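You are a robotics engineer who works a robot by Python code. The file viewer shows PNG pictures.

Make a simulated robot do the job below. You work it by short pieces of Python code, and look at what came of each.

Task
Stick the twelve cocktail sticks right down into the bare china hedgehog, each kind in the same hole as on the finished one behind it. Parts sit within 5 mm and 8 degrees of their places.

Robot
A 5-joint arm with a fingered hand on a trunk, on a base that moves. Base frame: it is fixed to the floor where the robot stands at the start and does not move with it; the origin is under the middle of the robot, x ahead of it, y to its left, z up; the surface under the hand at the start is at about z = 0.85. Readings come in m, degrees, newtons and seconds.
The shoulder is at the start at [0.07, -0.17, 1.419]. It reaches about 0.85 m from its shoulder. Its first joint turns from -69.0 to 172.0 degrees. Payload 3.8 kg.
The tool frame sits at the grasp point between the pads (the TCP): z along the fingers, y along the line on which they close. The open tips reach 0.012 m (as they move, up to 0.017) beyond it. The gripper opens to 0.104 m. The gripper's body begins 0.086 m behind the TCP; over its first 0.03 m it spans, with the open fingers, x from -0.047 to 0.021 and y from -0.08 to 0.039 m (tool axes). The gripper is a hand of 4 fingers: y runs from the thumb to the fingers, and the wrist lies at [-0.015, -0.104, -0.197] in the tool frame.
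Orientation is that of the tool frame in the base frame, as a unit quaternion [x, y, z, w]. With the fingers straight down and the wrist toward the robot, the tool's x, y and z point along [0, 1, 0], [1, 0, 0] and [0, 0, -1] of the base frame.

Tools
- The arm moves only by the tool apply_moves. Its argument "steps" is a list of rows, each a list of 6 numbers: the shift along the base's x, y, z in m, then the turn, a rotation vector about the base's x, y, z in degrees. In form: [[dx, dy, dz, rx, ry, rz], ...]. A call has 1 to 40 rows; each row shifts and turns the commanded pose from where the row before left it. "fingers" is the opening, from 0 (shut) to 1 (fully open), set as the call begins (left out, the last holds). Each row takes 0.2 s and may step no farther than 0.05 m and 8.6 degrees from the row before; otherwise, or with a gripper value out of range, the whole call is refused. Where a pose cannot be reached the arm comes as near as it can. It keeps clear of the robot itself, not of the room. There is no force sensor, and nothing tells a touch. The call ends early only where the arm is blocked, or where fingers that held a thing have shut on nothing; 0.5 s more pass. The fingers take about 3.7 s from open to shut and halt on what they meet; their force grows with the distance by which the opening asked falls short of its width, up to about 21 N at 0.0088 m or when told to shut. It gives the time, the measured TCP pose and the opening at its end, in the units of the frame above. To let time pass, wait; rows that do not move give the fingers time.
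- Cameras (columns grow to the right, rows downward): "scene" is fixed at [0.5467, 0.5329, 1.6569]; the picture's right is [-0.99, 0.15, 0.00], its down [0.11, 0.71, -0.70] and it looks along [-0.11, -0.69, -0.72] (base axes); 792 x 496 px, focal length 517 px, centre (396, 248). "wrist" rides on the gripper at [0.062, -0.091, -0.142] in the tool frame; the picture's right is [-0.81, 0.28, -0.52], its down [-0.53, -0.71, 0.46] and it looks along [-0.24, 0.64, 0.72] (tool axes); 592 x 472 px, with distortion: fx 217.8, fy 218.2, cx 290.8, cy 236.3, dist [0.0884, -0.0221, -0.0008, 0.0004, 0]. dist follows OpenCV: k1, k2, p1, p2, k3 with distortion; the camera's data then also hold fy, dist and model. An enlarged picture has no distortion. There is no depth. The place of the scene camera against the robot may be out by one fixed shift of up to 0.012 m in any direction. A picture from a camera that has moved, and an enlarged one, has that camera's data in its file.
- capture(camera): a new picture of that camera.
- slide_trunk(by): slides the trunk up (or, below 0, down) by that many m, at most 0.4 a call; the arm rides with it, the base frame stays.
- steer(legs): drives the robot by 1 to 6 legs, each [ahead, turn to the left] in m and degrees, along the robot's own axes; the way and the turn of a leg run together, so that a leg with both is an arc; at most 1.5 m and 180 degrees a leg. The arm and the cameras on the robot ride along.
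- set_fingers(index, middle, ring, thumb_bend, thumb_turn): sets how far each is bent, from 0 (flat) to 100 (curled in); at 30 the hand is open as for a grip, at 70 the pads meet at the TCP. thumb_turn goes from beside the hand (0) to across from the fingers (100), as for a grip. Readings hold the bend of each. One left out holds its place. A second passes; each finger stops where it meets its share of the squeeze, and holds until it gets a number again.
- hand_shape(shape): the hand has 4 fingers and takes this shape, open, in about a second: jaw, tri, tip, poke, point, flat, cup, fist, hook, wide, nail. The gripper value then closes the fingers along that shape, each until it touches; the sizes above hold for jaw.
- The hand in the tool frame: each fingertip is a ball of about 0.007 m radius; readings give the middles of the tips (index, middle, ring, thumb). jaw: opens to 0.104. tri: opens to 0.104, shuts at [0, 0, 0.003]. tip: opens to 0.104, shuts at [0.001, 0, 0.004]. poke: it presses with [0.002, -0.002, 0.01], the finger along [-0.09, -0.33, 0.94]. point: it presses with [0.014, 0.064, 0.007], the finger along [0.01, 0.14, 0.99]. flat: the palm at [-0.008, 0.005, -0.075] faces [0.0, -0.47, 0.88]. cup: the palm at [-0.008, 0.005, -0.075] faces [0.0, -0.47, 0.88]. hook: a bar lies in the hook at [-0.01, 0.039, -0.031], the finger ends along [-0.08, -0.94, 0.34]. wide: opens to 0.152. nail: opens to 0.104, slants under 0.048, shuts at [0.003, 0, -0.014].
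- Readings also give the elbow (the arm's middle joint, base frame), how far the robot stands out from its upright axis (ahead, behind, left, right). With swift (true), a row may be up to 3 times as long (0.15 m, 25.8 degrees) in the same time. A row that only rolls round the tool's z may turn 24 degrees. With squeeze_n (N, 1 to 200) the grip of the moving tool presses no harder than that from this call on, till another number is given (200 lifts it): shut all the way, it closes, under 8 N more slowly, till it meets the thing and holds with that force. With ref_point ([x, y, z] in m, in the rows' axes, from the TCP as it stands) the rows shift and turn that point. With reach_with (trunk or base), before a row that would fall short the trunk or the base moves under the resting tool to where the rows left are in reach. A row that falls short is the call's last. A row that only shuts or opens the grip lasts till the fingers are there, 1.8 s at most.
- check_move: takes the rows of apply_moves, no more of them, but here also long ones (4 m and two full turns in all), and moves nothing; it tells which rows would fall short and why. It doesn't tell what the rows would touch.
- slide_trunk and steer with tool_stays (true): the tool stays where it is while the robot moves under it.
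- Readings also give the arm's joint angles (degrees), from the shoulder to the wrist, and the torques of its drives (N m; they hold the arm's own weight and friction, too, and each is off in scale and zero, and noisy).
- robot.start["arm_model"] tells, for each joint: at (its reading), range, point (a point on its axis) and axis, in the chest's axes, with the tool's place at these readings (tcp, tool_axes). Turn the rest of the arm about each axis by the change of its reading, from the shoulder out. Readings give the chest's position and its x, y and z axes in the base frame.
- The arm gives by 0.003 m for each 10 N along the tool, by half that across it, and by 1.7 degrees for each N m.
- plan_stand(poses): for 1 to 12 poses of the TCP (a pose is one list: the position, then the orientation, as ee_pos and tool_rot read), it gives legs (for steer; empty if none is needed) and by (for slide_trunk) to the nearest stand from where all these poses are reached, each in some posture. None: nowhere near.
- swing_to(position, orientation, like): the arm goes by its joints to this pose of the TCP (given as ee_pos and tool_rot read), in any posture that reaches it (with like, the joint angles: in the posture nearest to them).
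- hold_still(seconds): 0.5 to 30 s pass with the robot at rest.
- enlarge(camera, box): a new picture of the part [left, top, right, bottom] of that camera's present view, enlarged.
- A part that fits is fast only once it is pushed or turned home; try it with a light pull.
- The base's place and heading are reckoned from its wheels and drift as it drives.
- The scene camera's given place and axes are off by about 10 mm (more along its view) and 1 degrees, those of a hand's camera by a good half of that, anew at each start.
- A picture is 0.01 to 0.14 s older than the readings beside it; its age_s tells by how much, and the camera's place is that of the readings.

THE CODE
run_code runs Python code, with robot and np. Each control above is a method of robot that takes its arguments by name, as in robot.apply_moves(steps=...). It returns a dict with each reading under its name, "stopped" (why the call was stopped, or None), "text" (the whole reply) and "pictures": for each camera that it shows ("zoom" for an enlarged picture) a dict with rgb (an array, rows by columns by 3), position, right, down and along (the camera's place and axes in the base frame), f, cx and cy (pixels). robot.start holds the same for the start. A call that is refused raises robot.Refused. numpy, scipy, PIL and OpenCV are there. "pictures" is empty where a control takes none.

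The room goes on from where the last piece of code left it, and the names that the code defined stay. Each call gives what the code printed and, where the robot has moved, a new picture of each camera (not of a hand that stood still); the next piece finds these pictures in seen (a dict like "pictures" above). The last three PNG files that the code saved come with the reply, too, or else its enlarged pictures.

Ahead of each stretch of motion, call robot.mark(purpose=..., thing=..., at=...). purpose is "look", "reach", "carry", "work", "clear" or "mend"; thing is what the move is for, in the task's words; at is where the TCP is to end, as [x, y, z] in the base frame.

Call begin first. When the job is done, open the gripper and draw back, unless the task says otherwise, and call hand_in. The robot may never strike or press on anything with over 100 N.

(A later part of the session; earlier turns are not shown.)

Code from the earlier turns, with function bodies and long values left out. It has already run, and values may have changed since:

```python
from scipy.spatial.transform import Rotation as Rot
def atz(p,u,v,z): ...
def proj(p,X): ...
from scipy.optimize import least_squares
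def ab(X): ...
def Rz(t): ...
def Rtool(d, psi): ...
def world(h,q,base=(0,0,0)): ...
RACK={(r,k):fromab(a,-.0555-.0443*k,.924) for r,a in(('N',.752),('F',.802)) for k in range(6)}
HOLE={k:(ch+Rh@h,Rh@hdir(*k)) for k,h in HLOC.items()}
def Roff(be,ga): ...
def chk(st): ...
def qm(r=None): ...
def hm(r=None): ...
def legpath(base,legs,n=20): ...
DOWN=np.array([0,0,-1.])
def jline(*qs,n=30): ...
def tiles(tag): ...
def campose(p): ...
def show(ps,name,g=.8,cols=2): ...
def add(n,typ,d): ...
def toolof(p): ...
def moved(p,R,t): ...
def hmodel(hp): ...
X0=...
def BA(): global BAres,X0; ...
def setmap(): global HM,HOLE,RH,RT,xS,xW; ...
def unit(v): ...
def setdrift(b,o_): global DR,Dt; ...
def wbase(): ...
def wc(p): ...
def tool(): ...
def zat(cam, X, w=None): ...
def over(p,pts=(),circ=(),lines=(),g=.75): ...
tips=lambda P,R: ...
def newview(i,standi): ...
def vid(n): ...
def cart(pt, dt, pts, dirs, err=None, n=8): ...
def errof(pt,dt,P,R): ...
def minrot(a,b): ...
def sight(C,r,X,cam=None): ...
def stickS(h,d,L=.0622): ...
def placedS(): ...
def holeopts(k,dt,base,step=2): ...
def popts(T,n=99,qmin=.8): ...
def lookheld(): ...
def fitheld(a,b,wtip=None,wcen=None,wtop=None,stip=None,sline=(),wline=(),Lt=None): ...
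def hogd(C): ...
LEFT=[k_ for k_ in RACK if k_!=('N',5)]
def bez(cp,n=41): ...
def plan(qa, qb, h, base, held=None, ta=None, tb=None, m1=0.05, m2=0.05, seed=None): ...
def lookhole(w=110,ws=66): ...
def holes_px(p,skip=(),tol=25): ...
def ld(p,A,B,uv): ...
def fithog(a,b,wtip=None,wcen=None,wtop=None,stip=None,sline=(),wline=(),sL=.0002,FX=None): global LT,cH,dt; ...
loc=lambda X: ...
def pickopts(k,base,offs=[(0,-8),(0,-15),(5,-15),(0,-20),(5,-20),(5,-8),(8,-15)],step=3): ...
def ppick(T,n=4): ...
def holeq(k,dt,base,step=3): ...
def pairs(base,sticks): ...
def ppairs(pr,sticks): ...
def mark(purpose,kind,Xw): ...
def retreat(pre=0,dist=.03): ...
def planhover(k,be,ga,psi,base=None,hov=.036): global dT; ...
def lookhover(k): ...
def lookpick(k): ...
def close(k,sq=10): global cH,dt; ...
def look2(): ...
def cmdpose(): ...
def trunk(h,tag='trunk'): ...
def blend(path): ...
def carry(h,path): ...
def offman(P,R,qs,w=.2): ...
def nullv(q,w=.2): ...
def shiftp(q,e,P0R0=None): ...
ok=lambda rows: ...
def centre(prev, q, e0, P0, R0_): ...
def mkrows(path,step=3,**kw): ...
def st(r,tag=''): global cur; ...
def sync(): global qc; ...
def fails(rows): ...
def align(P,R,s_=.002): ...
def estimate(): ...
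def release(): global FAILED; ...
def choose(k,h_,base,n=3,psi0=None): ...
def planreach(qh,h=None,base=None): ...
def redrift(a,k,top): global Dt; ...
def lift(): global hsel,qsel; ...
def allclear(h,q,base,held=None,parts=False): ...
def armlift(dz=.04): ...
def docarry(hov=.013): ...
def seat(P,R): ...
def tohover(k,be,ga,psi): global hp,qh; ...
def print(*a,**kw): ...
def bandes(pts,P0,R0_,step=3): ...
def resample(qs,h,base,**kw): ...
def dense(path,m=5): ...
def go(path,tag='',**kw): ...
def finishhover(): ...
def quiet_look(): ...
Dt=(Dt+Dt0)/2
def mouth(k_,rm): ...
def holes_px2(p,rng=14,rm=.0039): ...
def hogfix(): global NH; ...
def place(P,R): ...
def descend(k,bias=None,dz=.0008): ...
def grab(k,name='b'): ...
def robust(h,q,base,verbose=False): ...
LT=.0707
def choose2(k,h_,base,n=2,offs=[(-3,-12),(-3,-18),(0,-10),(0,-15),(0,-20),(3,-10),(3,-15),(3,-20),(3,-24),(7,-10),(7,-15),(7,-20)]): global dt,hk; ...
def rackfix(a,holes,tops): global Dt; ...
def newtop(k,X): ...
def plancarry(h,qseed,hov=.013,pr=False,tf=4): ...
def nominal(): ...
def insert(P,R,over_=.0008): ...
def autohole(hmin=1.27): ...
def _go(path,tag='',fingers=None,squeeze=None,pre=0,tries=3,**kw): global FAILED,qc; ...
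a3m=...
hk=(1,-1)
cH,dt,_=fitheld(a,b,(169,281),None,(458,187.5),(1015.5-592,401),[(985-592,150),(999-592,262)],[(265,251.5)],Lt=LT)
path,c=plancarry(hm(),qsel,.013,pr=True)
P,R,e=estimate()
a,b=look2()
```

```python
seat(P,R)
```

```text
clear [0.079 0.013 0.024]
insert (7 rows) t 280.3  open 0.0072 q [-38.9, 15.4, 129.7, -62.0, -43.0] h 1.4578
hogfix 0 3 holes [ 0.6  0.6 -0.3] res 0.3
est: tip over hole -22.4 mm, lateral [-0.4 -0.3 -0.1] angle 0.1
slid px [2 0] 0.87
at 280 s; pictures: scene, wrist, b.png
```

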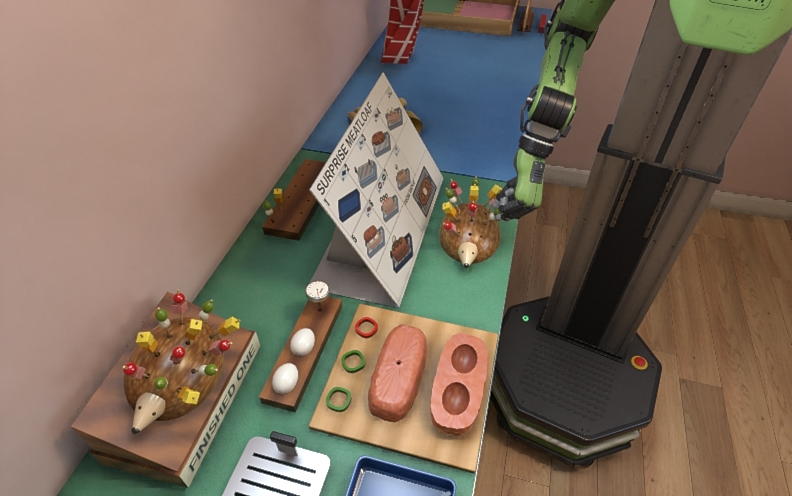

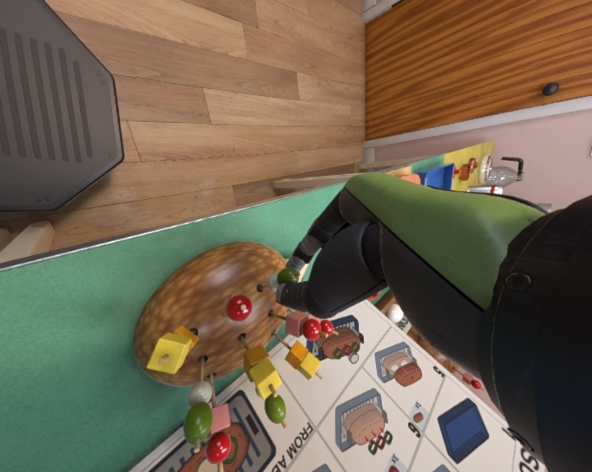

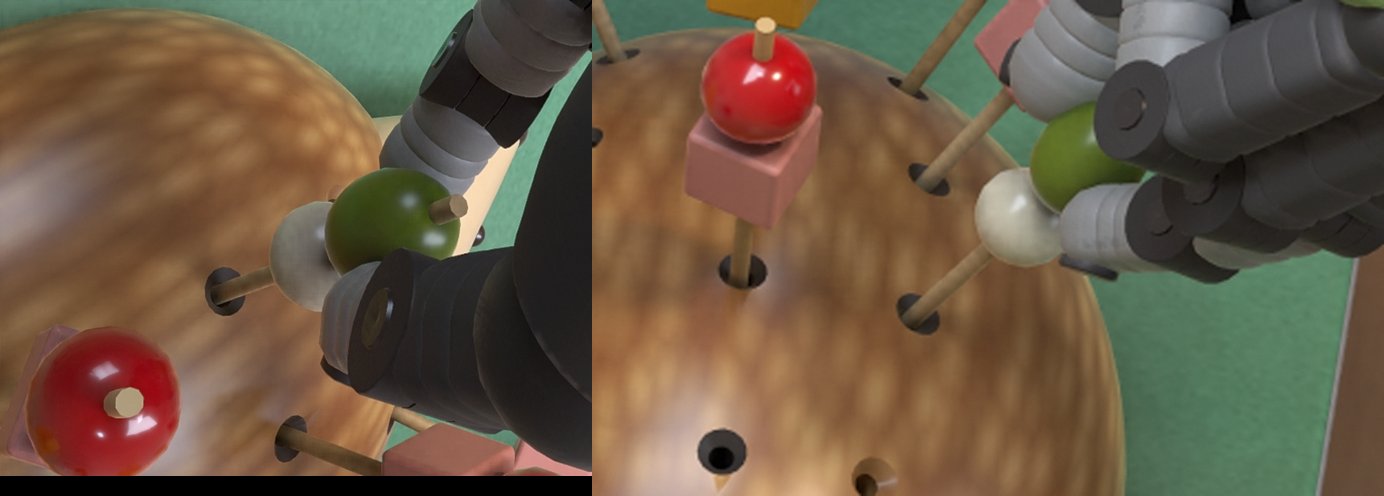

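```python
release();k=('F',1);choose2(k,(0,-1),wbase(),5)
show([zat('scene',HOLE[(1,0)][0]+[0,0,.02],90)],'a')
```

```text
open t 281.8  open 0.0291 q [-38.9, 15.3, 129.5, -62.0, -43.2] h 1.4581
retreat (3 rows) t 282.9  open 0.0291 q [-38.4, 13.0, 135.6, -69.0, -46.9] h 1.4581
   ('F', 1) (0, -1) be 3 ga -15 psi 69 h 1.247 clear 32 Q 1.07 hole 1.22 h 1.438 psi 114
   ('F', 1) (0, -1) be 3 ga -20 psi 69 h 1.268 clear 29 Q 0.97 hole 1.19 h 1.431 psi 118
   ('F', 1) (0, -1) be 0 ga -15 psi 69 h 1.244 clear 26 Q 0.87 hole 1.34 h 1.456 psi 108
   ('F', 1) (0, -1) be 3 ga -24 psi 72 h 1.277 clear 25 Q 0.83 hole 1.10 h 1.417 psi 120
   ('F', 1) (0, -1) be 7 ga -20 psi 81 h 1.246 clear 33 Q 1.08 hole 0.95 h 1.476 psi 130
at 283 s; pictures: scene, wrist, a.png
```

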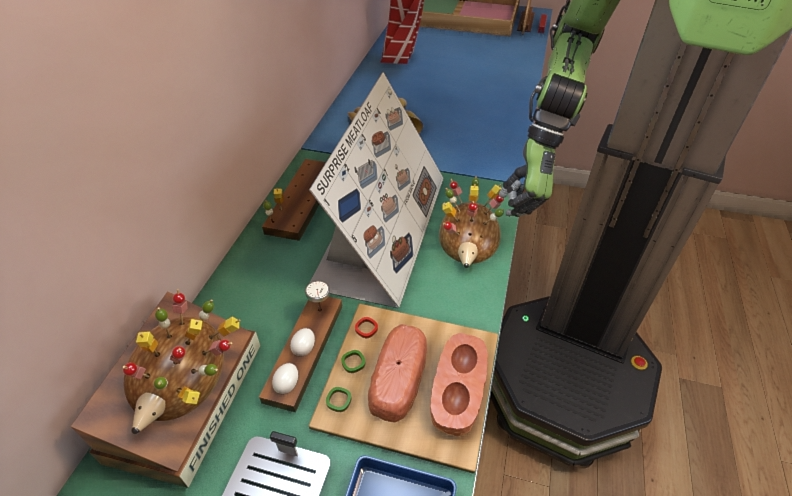

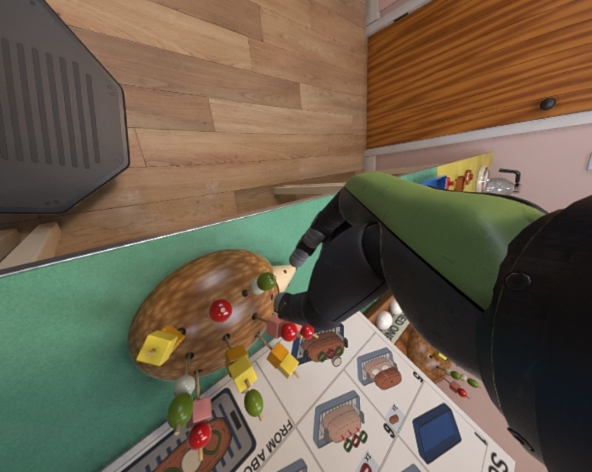

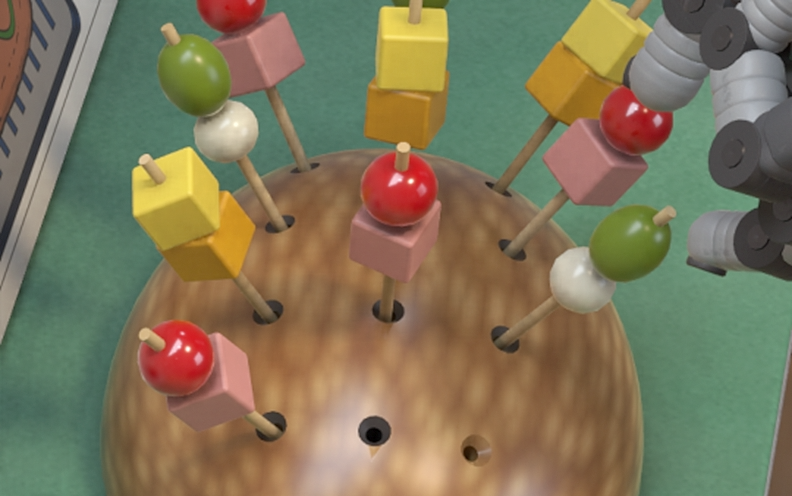

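```python
T=pickopts(k,wbase(),[(3,-15),(5,-17),(3,-18)])
for r in T[abs(T[:,2]-82)<=14]:print('be %d ga %d psi %d h %.3f'%tuple(r[:4]),r[4:9].round(0),r[9:].round(2))
a3c=a3m;c=RACK[k]
pts=[c+Rz(88)@np.array([sx,sy,sz])*.008 for sx in(-1,1) for sy in(-1,1) for sz in(-1,1)]
im=over(a3c,pts,g=.6);print(type(im))
show([im],'a')
```

```text
be 3 ga -15 psi 69 h 1.247 [-54. 101.  49.  38.  80.] [32.   13.    0.78 -0.37  1.07]
be 3 ga -15 psi 72 h 1.238 [-54. 101.  47.  41.  78.] [29.   13.    0.75 -0.33  0.97]
be 3 ga -15 psi 75 h 1.228 [-53. 102.  45.  45.  76.] [26.   13.    0.71 -0.29  0.87]
be 3 ga -15 psi 78 h 1.218 [-53. 102.  43.  49.  74.] [23.   13.    0.68 -0.26  0.77]
be 3 ga -15 psi 81 h 1.205 [-53. 103.  41.  53.  72.] [20.   13.    0.65 -0.23  0.67]
be 3 ga -15 psi 84 h 1.191 [-52. 103.  38.  57.  70.] [15.   12.    0.63 -0.19  0.5 ]
be 5 ga -17 psi 69 h 1.258 [-56. 102.  51.  34.  79.] [34.   14.    0.88 -0.44  1.  ]
be 5 ga -17 psi 72 h 1.251 [-55. 102.  49.  37.  77.] [34.   14.    0.84 -0.4   1.06]
be 5 ga -17 psi 75 h 1.243 [-55. 102.  48.  40.  75.] [32.   13.    0.8  -0.36  1.07]
be 5 ga -17 psi 78 h 1.234 [-54. 102.  46.  44.  72.] [29.   13.    0.76 -0.33  0.97]
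be 5 ga -17 psi 81 h 1.225 [-54. 103.  44.  47.  70.] [27.   13.    0.73 -0.29  0.9 ]
be 5 ga -17 psi 84 h 1.214 [-54. 103.  42.  51.  68.] [24.   13.    0.7  -0.26  0.8 ]
be 5 ga -17 psi 87 h 1.201 [-54. 103.  40.  55.  66.] [20.   13.    0.67 -0.22  0.67]
be 5 ga -17 psi 90 h 1.187 [-53. 104.  37.  60.  65.] [14.   12.    0.65 -0.19  0.47]
be 3 ga -18 psi 69 h 1.261 [-54. 100.  52.  32.  77.] [30.   14.    0.86 -0.45  1.  ]
be 3 ga -18 psi 72 h 1.254 [-53. 100.  51.  35.  75.] [31.   14.    0.81 -0.4   1.03]
be 3 ga -18 psi 75 h 1.246 [-53. 100.  49.  39.  72.] [29.   13.    0.77 -0.36  0.97]
be 3 ga -18 psi 78 h 1.237 [-52. 100.  47.  43.  70.] [27.   13.    0.72 -0.32  0.9 ]
be 3 ga -18 psi 81 h 1.227 [-52. 101.  45.  46.  68.] [24.   13.    0.69 -0.28  0.8 ]
be 3 ga -18 psi 84 h 1.216 [-52. 101.  43.  50.  66.] [21.   13.    0.66 -0.25  0.7 ]
be 3 ga -18 psi 87 h 1.203 [-51. 102.  41.  55.  65.] [18.   13.    0.63 -0.21  0.6 ]
be 3 ga -18 psi 90 h 1.187 [-51. 103.  38.  59.  63.] [11.   12.    0.6  -0.18  0.37]
<class 'numpy.ndarray'>
at 283 s; pictures: a.png
```

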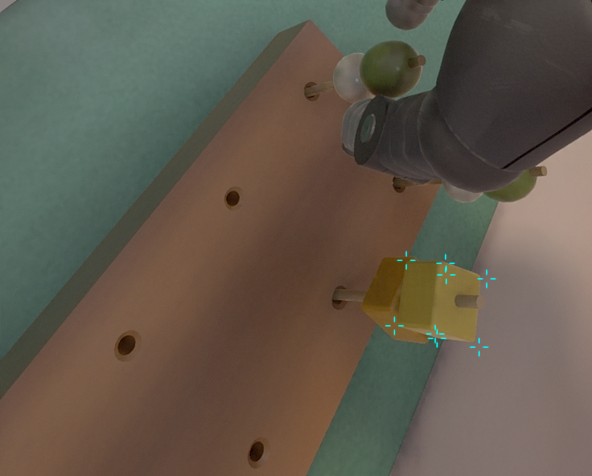

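```python
uv=np.array([(436,262),(478,274),(476,340),(433,335)],float)
Xs=np.array([atz(a3m,*u,RACK[k][2]+.0075) for u in uv]);print(Xs)
for i in range(4):
    v=Xs[(i+1)%4]-Xs[i];print(np.linalg.norm(v).round(4),(np.degrees(np.arctan2(v[1],v[0]))%90).round(1))
keep=hk,dt;hk=(0,-1)
for be,ga,psi in [(3,-15,69),(3,-15,75),(5,-17,75),(5,-17,78),(5,-17,81),(3,-18,75),(3,-18,78)]:
    R=Rtool(DOWN,psi)@Roff(be,ga);v=RH[k]-RT[k];y=unit(R[:,1]*[1,1,0]);dt=R.T@unit(v-.7*y*(v@y));H=holeopts(hk,dt,wbase(),1);H=H[H[:,1]<1.479]
    sc=max([(round(min(x[-1],robust(x[1],x[2:7],wbase())),2),round(x[1],3),int(x[0])) for x in H[np.argsort(-H[:,-1])][:5]]+[(0,0,0)])
    print(be,ga,psi,'y heading %.1f'%(np.degrees(np.arctan2(y[1],y[0]))),sc)
hk,dt=keep
```

```text
[[ 0.6884 -0.3891  0.9316]
 [ 0.7044 -0.3888  0.9316]
 [ 0.7059 -0.4039  0.9316]
 [ 0.6906 -0.4051  0.9316]]
0.0159 1.1
0.0152 6.0
0.0154 4.3
0.0161 7.7
3 -15 69 y heading 69.0 (np.float64(1.22), np.float64(1.438), 114)
3 -15 75 y heading 75.0 (np.float64(1.22), np.float64(1.437), 114)
5 -17 75 y heading 75.0 (np.float64(1.1), np.float64(1.436), 121)
5 -17 78 y heading 78.0 (np.float64(1.1), np.float64(1.436), 121)
5 -17 81 y heading 81.0 (np.float64(1.1), np.float64(1.436), 121)
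3 -18 75 y heading 75.0 (np.float64(1.23), np.float64(1.417), 116)
3 -18 78 y heading 78.0 (np.float64(1.21), np.float64(1.417), 116)
at 283 s; pictures: none, as the robot has not moved
```

```python
tohover(k,5,-17,81);a=lookhover(k)
```

```text
grasp 1.225 [-54.1 102.5  44.2  47.4  70.2] hover [-53.3 104.1  37.8  59.   64.9] 0.0 clear [ 0.027 13.   ] (28, 18)
plan: length 0.68, clear env/hog/self [28. 16. 23.] at [80  0  0] zmax 1.197
   band [ 0.  -0.2  0.4 -0.2 -0.2 -1.  -2.  -1.7 -1.6 -1.2 -1.4]
to hover (28 rows) t 289.0  open 0.0291 q [-53.0, 103.8, 37.8, 59.1, 64.6] h 1.4586
trunk t 292.1  open 0.0291 q [-53.2, 104.1, 37.3, 59.7, 65.0] h 1.2242
pinch - item [-0.0022 -0.0019  0.0377]
pred top [[377.3 224. ]] holes {('N', 0): [216.4, -15.5], ('N', 1): [71.4, 75.9], ('N', 2): [-118.9, 195.7], ('F', 0): [319.4, 157.9], ('F', 1): [193.6, 268.0], ('F', 2): [30.4, 410.7]}
at 292 s; pictures: scene, wrist, a.png
```

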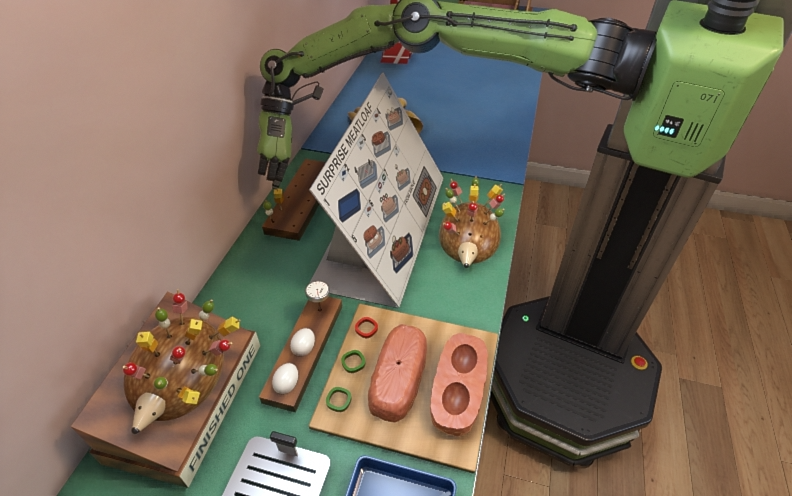

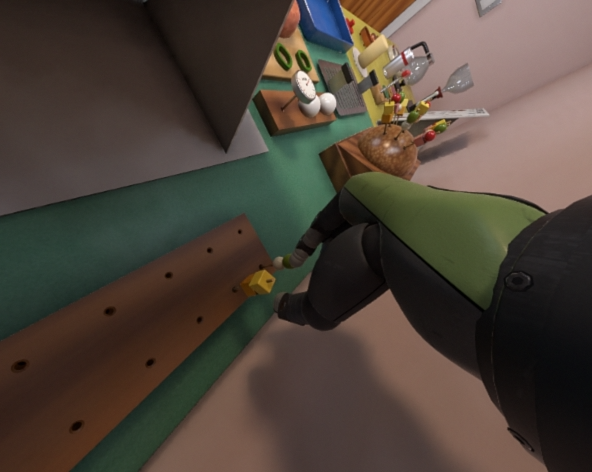

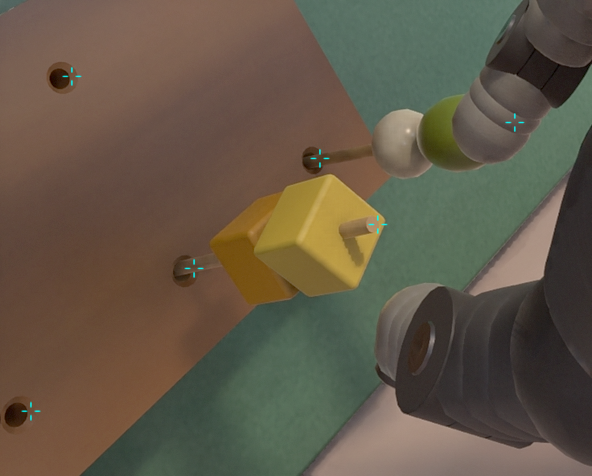

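```python
a3=zat('wrist',RH[('N',2)]*.5+RH[('F',3)]*.5,290);show([over(a3,list(RH.values())+[RT[x] for x in LEFT],g=.6)],'a');print({x:proj(a3,RH[x])[0].round(1).tolist() for x in RH},proj(a3,RT[k]))
P,R=tool();b=zat('scene',RACK[k]+[0,0,.005],70);ft=P+np.array(cur['fingertips'])@R.T
show([over(b,[RT[x] for x in LEFT]+list(RH.values()),[(ft[0],.0073),(ft[3],.0073)],g=.7)],'b')
```

```text
{('N', 0): [442.4, 68.8], ('N', 1): [379.9, 108.2], ('N', 2): [297.9, 159.8], ('N', 3): [185.8, 230.4], ('N', 4): [22.8, 333.1], ('N', 5): [-235.3, 495.6], ('F', 0): [486.8, 143.5], ('F', 1): [432.6, 190.9], ('F', 2): [362.3, 252.4], ('F', 3): [267.5, 335.3], ('F', 4): [132.7, 453.2], ('F', 5): [-74.2, 634.1]} [[511.7038 171.9518]]
at 292 s; pictures: a.png, b.png
```

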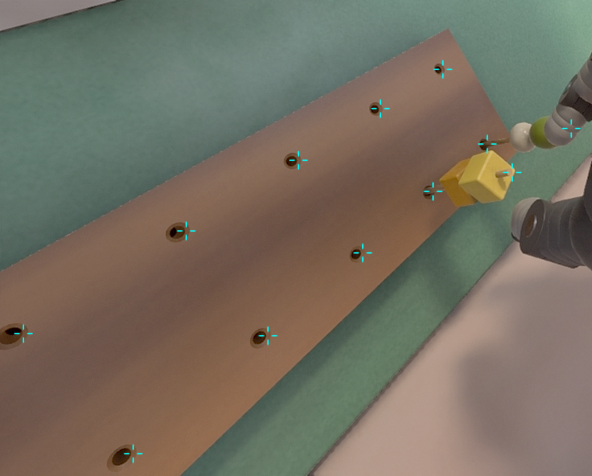

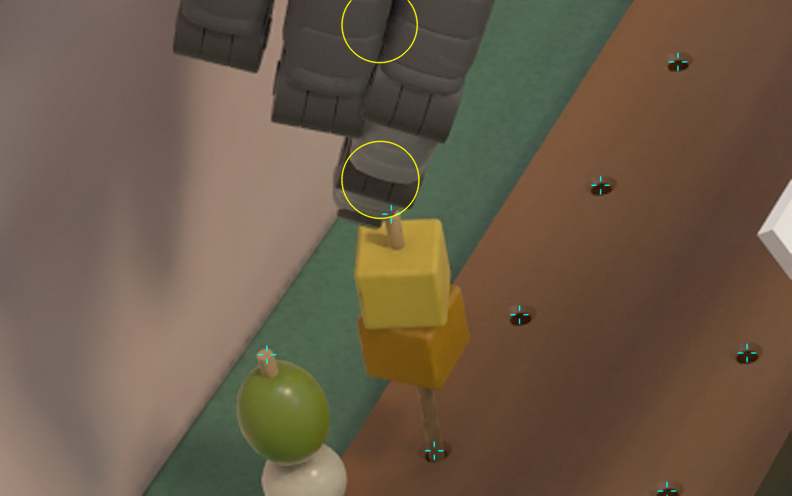

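```python
def rack6(obs):
    piv=RACK[k]
    def T(x): R=Rot.from_rotvec(x[3:]).as_matrix();return R,piv+x[:3]-R@piv
    f=lambda x:np.r_[np.concatenate([(proj(moved(p,*T(x)),X)[0]-uv)/s for p,X,uv,s in obs]),x/[.004,.004,.002,.008,.008,.008]]
    r=least_squares(f,np.zeros(6),x_scale=.001);print('rack6',(r.x*1000).round(1),r.fun.round(1),np.sqrt(np.diag(np.linalg.inv(r.jac.T@r.jac)))*1000);return r.x
obs=[(a,RH[('N',1)],(61,77),1),(a,RH[('F',0)],(313,160),1),(a,RH[('F',1)],(184,271),1),(a,RH[('F',2)],(16.5,414.5),1),(a,RT[k],(373,224),1)]
obs+=[(a3,RH[x],uv,.8) for x,uv in {('N',0):(439,69),('N',2):(292.5,160.5),('N',3):(177.5,232),('N',4):(11,335.5),('F',3):(259.5,338),('F',4):(120.5,458)}.items()]
x=rack6(obs);print(RT[k]-atz(a,373,224,RT[k][2]))
```

```text
rack6 [ 1.6  1.4 -0.3  7.5 -3.1  4.7] [ 1.  -0.6 -0.9  0.3  0.8 -0.4  2.4 -0.1 -2.8  1.1  0.1  0.2 -0.  -0.6  0.1 -1.  -2.1 -0.   1.  -0.   0.9  0.6  0.4  0.3 -0.2  0.9 -0.4  0.6] [0.1817 0.1476 0.2425 2.7594 3.3955 1.301 ]
[0.0009 0.0005 0.    ]
at 292 s; pictures: none, as the robot has not moved
```

```python
Dt=Dt+np.array([.0012,.0009,-.0002]);descend(k);grab(k)
```

```text
clear [ 0.027 18.   ]
down (4 rows) t 293.3  open 0.0291 q [-54.3, 102.7, 44.1, 47.5, 70.2] h 1.2241
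pinch - item [-0.0016  0.0017  0.001 ]
close t 294.8  open 0.0136 q [-54.2, 102.7, 44.1, 47.5, 70.1] h 1.2241
dt [0.2928 0.0081 0.9561]
at 295 s; pictures: scene, wrist, b.png
```

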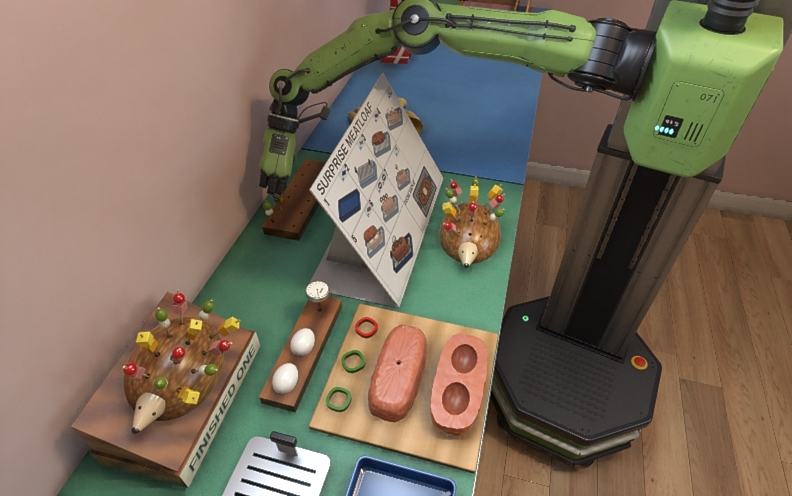

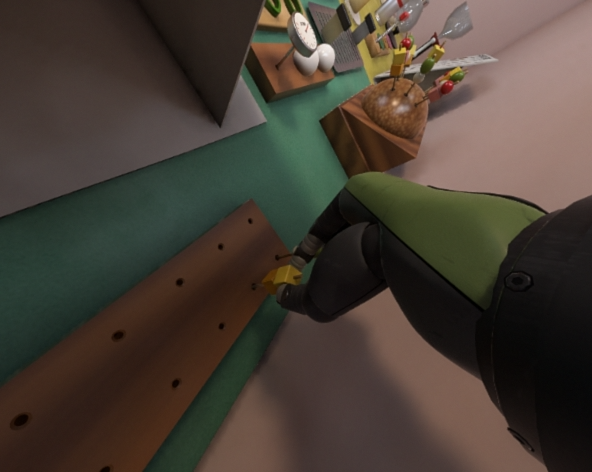

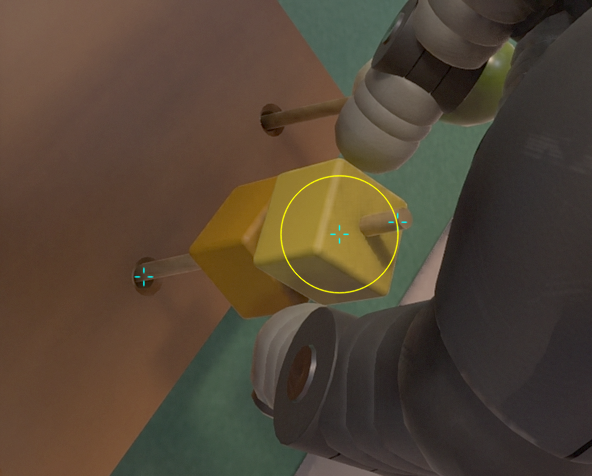

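```python
print(cur['fingertips']);a,b=look2()
```

```text
[[0.0007, 0.0122, 0.0033], [-0.0089, -0.0032, -0.0521], [-0.0254, -0.0065, -0.061], [0.0003, -0.0147, 0.0028]]
pred wrist tip,top [[139.2, 273.6], [515.7, 192.4]] scene tip, mid [[1013.6, 350.8], [977.6, 207.1]] torq [9.38, 9.66, -5.31, -0.05, 0.13]
at 295 s; pictures: a.png
```

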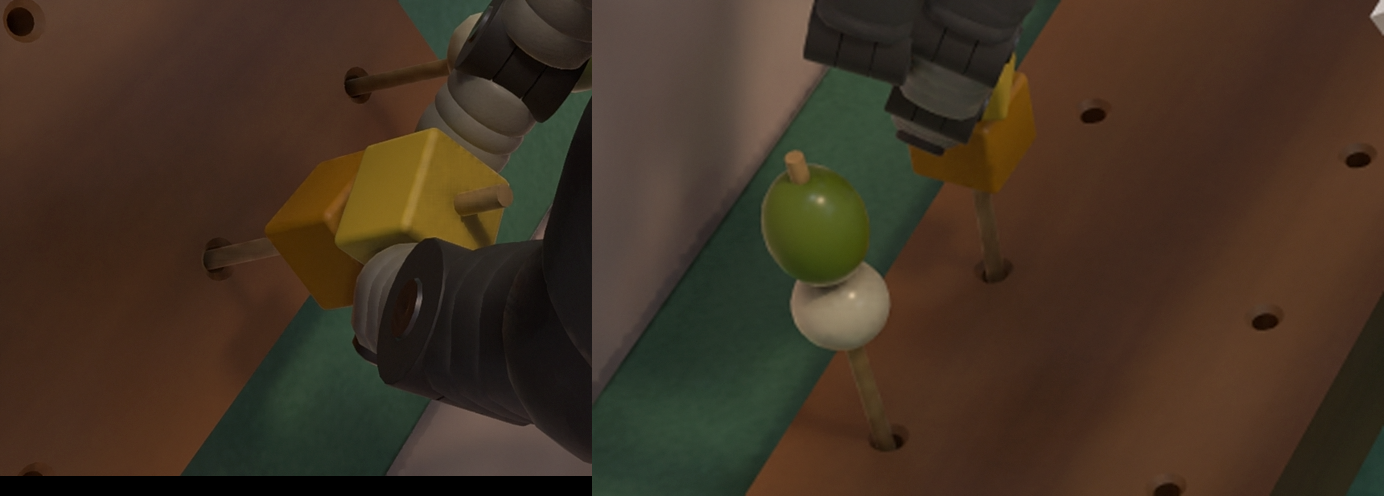

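```python
hk=(0,-1);lift();a,b=look2()
```

```text
score 0.54 robust 1.02   psi  114 h 1.439 [-24.   7. 129. -86. -67.] clear 77 cw 0.28 ca -0.12 sight 29 nb 14 Q 1.5
score 0.44 robust 1.24   psi  113 h 1.408 [-23.   8. 135. -93. -66.] clear 77 cw 0.30 ca -0.13 sight 29 nb 13 Q 0.9
lift t 297.8  open 0.0131 q [-54.2, 102.6, 44.0, 47.7, 70.1] h 1.438
pred wrist tip,top [[139.2, 273.6], [515.7, 192.4]] scene tip, mid [[1021.8, 386.5], [974.3, 193.1]] torq [9.73, 10.85, -5.6, 0.01, 0.14]
at 298 s; pictures: scene, wrist, a.png
```

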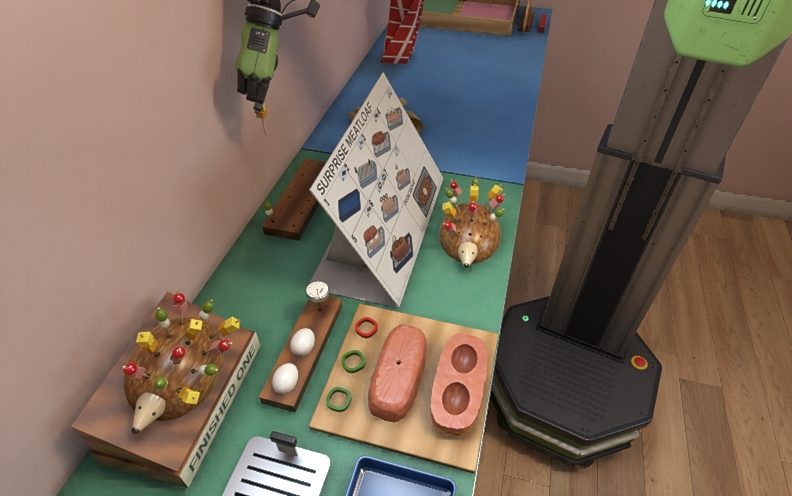

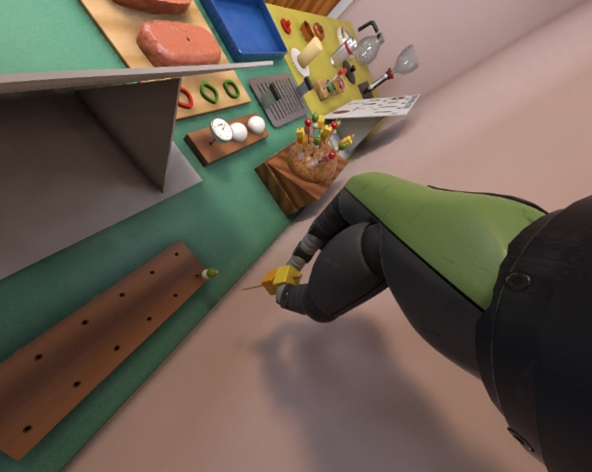

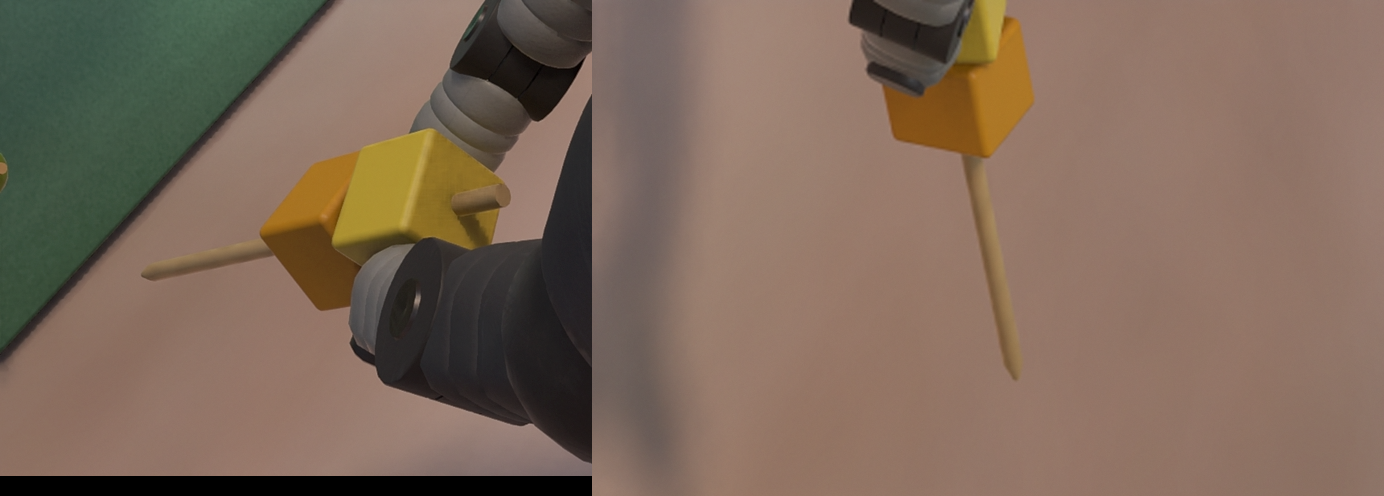

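```python
cH,dt,_=fitheld(a,b,(140,275),None,(503,194.5),(1017-592,380),[(972-592,160),(994-592,267)],[(255,250)],Lt=LT)
rb=robust(hm(),qsel,wbase(),True);print(rb);assert np.min(rb)>.6
docarry(hov=.013);a,b=look2()
```

```text
held c [ 0.0021 -0.0013  0.003 ] d [0.2698 0.0229 0.9627] L 0.0707 scene off [  0.3 -11.3] sd [0.0035 0.0034 0.0001] res [ 1.2 -0.8 -0.7  0.  -1.4 -0.   0.3  0.3 -0.   0.   0.6  0.1  0.5 -0.1  0.2]
[2.4254 2.8687 2.2152 1.2096]
home [-24.   9. 126. -85. -65.] [0.064 0.015 0.028] hover [-20.   5. 131. -95. -71.] [0.094 0.034 0.02 ] 31
plan: length 0.74, clear env/hog/self [38. 12. 19.] at [ 0 80 79] zmax 1.180
   band [-0.2 -0.3 -0.5 -0.6 -0.  -0.3  0.6  1.2  0.1 -0.   0.9]
carry (30 rows) t 304.2  open 0.0134 q [-20.2, 5.3, 131.0, -94.9, -71.3] h 1.439
pred wrist tip,top [[145.8, 273.5], [508.2, 192.7]] scene tip, mid [[900.2, 300.8], [1022.4, 227.0]] torq [2.85, 1.67, 8.01, 0.09, 0.05]
at 304 s; pictures: scene, wrist, a.png
```

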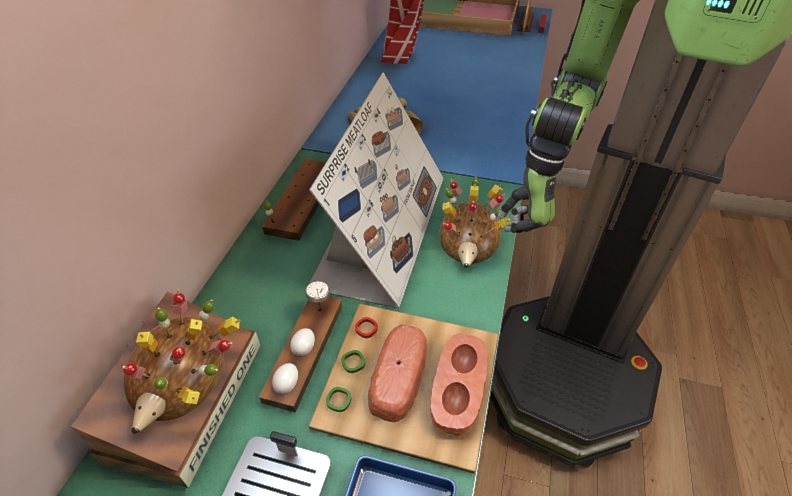

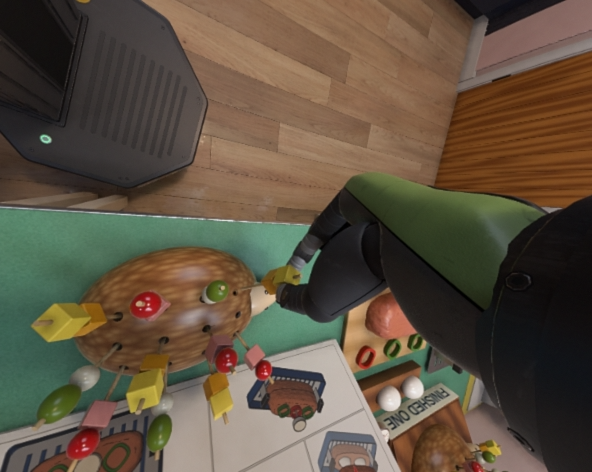

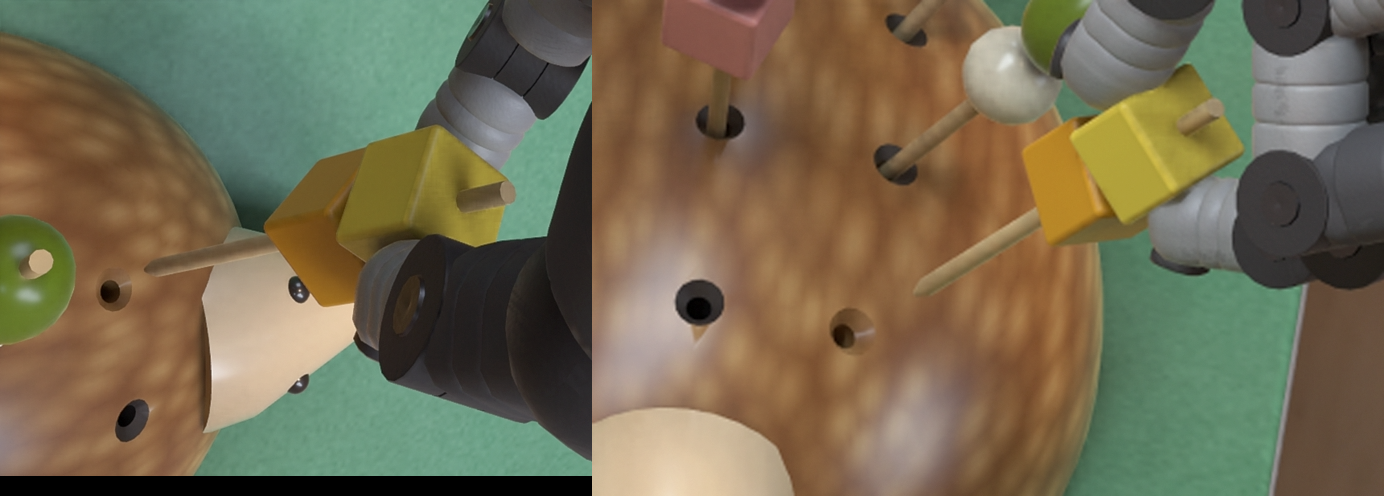

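```python
def hogman(a,obs):
    aw=wc(a['raw']);piv=X0['hog'][:3];ks=list(obs)
    def T(x): R=Rot.from_rotvec(x[3:]).as_matrix();return R,piv+x[:3]-R@piv
    f=lambda x:np.r_[x/[.002,.002,.001,.003,.003,.004],((proj(moved(aw,*T(x)),[HOLE[k_][0] for k_ in ks])-[obs[k_] for k_ in ks])/.8).ravel()]
    r=least_squares(f,np.zeros(6),x_scale=.001);print('hogman',(r.x[:3]*1000).round(1),r.fun[6:].round(1));return T(r.x)
print(proj(b,[HOLE[x][0] for x in[(0,-1),(0,0),(1,-1),(1,0)]])+[592,0],proj(a,[HOLE[x][0] for x in[(0,-1),(0,0)]]))
FX=hogman(a,{(0,-1):(114,291.5),(0,0):(132,420)})
P,R=fithog(a,b,(144,269.5),None,(507.5,191.5),(914-592,293.5),[(1030-592,223),(972-592,258),(1216-592,108)],[(258,246)],FX=FX)
print(proj(b,P+R@(cH-.0141*dt))+[592,0],HOLE[hk])
```

```text
[[851.045  330.1106]
 [698.6371 301.4795]
 [894.4459 164.0986]
 [719.5656 120.7602]] [[108.5012 285.8667]
 [126.8875 417.2964]]
hogman [-1.7 -0.6  0.7] [-0.1 -1.3  0.2  1.3]
held c [ 0.0024 -0.0014  0.0028] d [0.2734 0.0278 0.9615] turned 0.4 L 0.0707 res [ 0.3 -0.1 -0.2  0.2  0.   0.  -0.   0.1  0.6 -0.1  0.5  0.4  0.1  0.3 -0.3 -0.3  0.3]
tip over hole 14.4 mm, lateral [-3.1 -1.7 -0.2] angle 0.4
[[1216.078   108.2918]] (array([ 0.276 , -0.2292,  0.8963]), array([-0.3148,  0.4601,  0.8302]))
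at 304 s; pictures: none, as the robot has not moved
```

```python
align(P,R,.004);a,b=look2()
```

```text
align (3 rows) t 305.0  open 0.0134 q [-20.1, 6.3, 129.1, -92.9, -69.7] h 1.439
pred wrist tip,top [[145.1, 272.4], [508.5, 194.5]] scene tip, mid [[902.6, 298.1], [1021.4, 227.3]] torq [1.22, 2.49, 8.23, 0.25, 0.06]
at 305 s; pictures: scene, wrist, a.png
```

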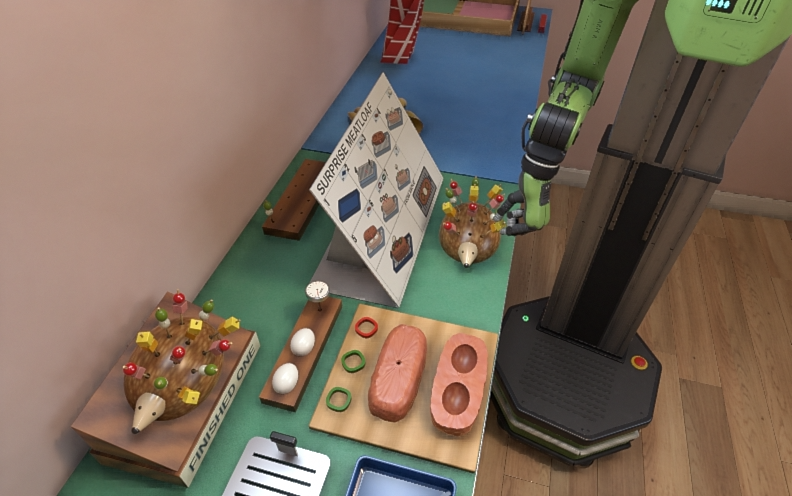

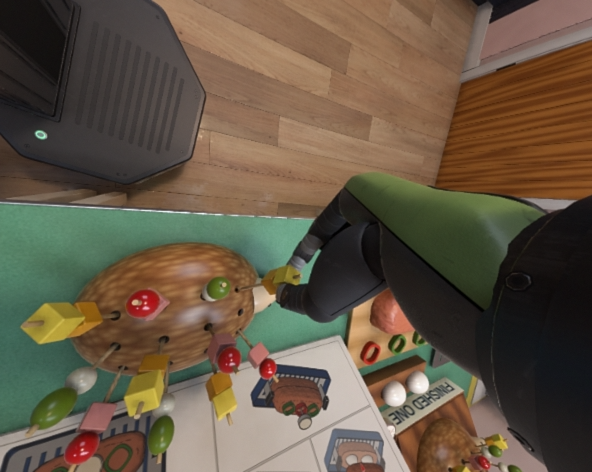

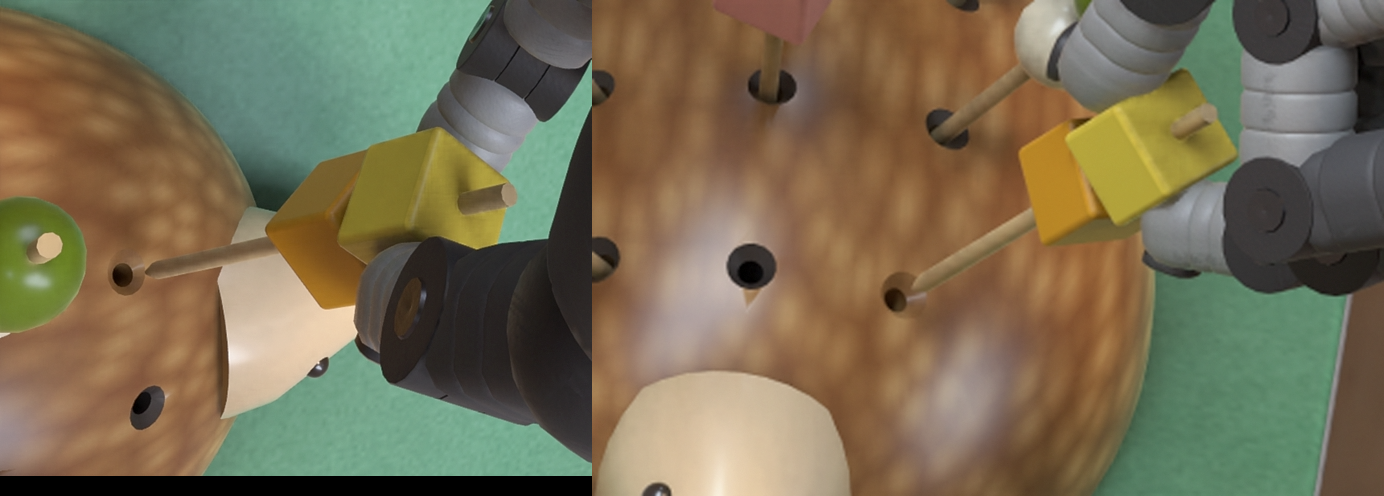

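```python
FX=hogman(a,{(0,-1):(126.5,274.5),(0,0):(147,408)})
P,R=fithog(a,b,(145,272),None,(508.5,194.5),(910-592,291),[(1025-592,221),(967-592,256),(1209-592,112)],[(258,248.5)],FX=FX)
hh,hd=HOLE[hk];e=P+R@(cH+LT*dt)-hh;assert np.linalg.norm(e-(e@hd)*hd)<.002
seat(P,R)
```

```text
hogman [-1.3 -0.4  0.5] [-0.4 -0.8  0.4  0.8]
held c [ 0.0027 -0.0019  0.0022] d [0.2695 0.0299 0.9625] turned 0.3 L 0.0708 res [ 0.3 -0.4 -0.5  0.3 -0.   0.   0.  -0.1  1.4 -0.5  0.4  1.2 -0.5 -1.1 -0.9  0.  -0.5]
tip over hole 4.2 mm, lateral [ 0.9  0.6 -0. ] angle 0.0
clear [0.064 0.017 0.023]
insert (7 rows) t 306.7  open 0.0137 q [-23.1, 8.6, 125.8, -85.1, -65.2] h 1.4391
hogfix 1 4 holes [-1.5 -1.3  0.7] res 0.5
est: tip over hole -23.4 mm, lateral [-0.2 -0.2  0.1] angle 0.1
slid px [2 0] 0.87
at 307 s; pictures: scene, wrist, b.png
```

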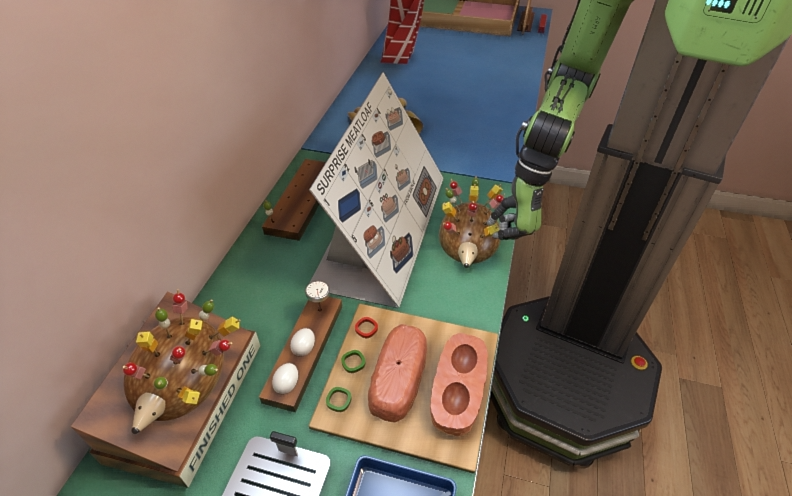

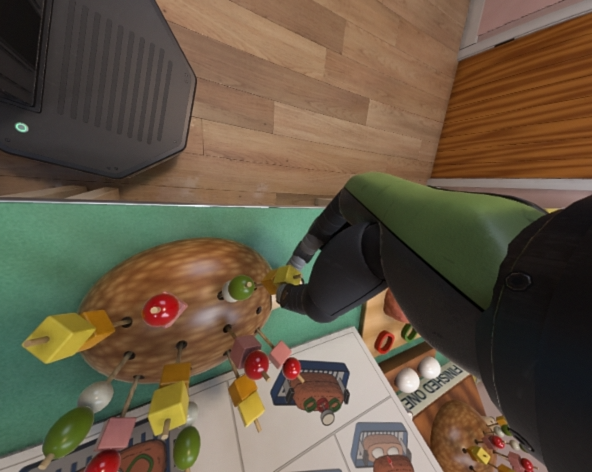

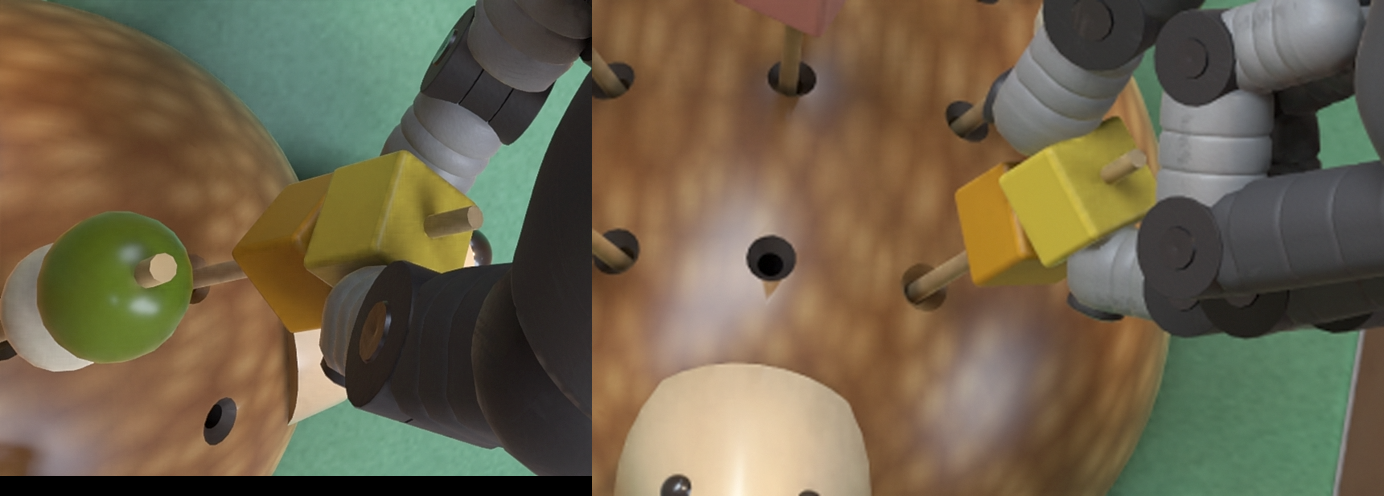

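```python
release();k=('F',0);choose2(k,(0,0),wbase(),6)
show([zat('scene',HOLE[(1,0)][0]+[0,0,.01],100)],'a')
keep=hk,dt;hk=(0,0)
for be,ga,psi in [(3,-15,63),(7,-20,75),(3,-20,60)]:
    R=Rtool(DOWN,psi)@Roff(be,ga);v=RH[k]-RT[k];y=unit(R[:,1]*[1,1,0]);dt=R.T@unit(v-.7*y*(v@y));H=holeopts(hk,dt,wbase(),2);print(be,ga,psi);popts(H,8,.8)
hk,dt=keep
```

```text
open t 308.2  open 0.0261 q [-23.2, 8.7, 125.8, -85.0, -65.2] h 1.439
retreat (3 rows) t 309.3  open 0.0261 q [-20.3, 6.2, 129.8, -93.5, -70.2] h 1.4383
   ('F', 0) (0, 0) be 7 ga -20 psi 75 h 1.219 clear 28 Q 0.93 hole 1.47 h 1.474 psi 74
   ('F', 0) (0, 0) be 3 ga -15 psi 63 h 1.221 clear 27 Q 0.90 hole 1.40 h 1.420 psi 60
   ('F', 0) (0, 0) be 0 ga -10 psi 51 h 1.229 clear 25 Q 0.83 hole 1.45 h 1.412 psi 50
   ('F', 0) (0, 0) be 0 ga -15 psi 51 h 1.250 clear 25 Q 0.83 hole 1.39 h 1.416 psi 58
   ('F', 0) (0, 0) be 3 ga -10 psi 57 h 1.210 clear 25 Q 0.83 hole 1.45 h 1.433 psi 52
   ('F', 0) (0, 0) be 3 ga -20 psi 63 h 1.243 clear 25 Q 0.83 hole 1.41 h 1.460 psi 70
3 -15 63
   psi   58 h 1.391 [ -13.   20.  132. -104.   -7.] clear 90 cw 0.27 ca 0.02 sight -7 nb 7 Q 1.1
   psi   60 h 1.420 [-15.  19. 127. -97.  -8.] clear 90 cw 0.25 ca 0.03 sight -6 nb 7 Q 1.7
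   psi   62 h 1.451 [-16.  18. 122. -91. -10.] clear 90 cw 0.23 ca 0.03 sight -6 nb 6 Q 2.2
7 -20 75
   psi   70 h 1.408 [ -13.   18.  129. -101.  -21.] clear 88 cw 0.26 ca 0.02 sight -10 nb 7 Q 1.4
   psi   72 h 1.440 [-15.  17. 124. -94. -22.] clear 88 cw 0.24 ca 0.02 sight -10 nb 7 Q 2.0
   psi   74 h 1.474 [-16.  16. 118. -87. -24.] clear 88 cw 0.22 ca 0.02 sight -9 nb 7 Q 2.6
3 -20 60
   psi   66 h 1.398 [ -15.   20.  132. -100.  -15.] clear 90 cw 0.25 ca 0.02 sight -6 nb 6 Q 1.2
   psi   68 h 1.430 [-17.  19. 127. -92. -17.] clear 90 cw 0.23 ca 0.03 sight -6 nb 6 Q 1.7
   psi   70 h 1.464 [-18.  18. 121. -85. -19.] clear 90 cw 0.21 ca 0.03 sight -7 nb 6 Q 2.3
at 309 s; pictures: scene, wrist, a.png
```

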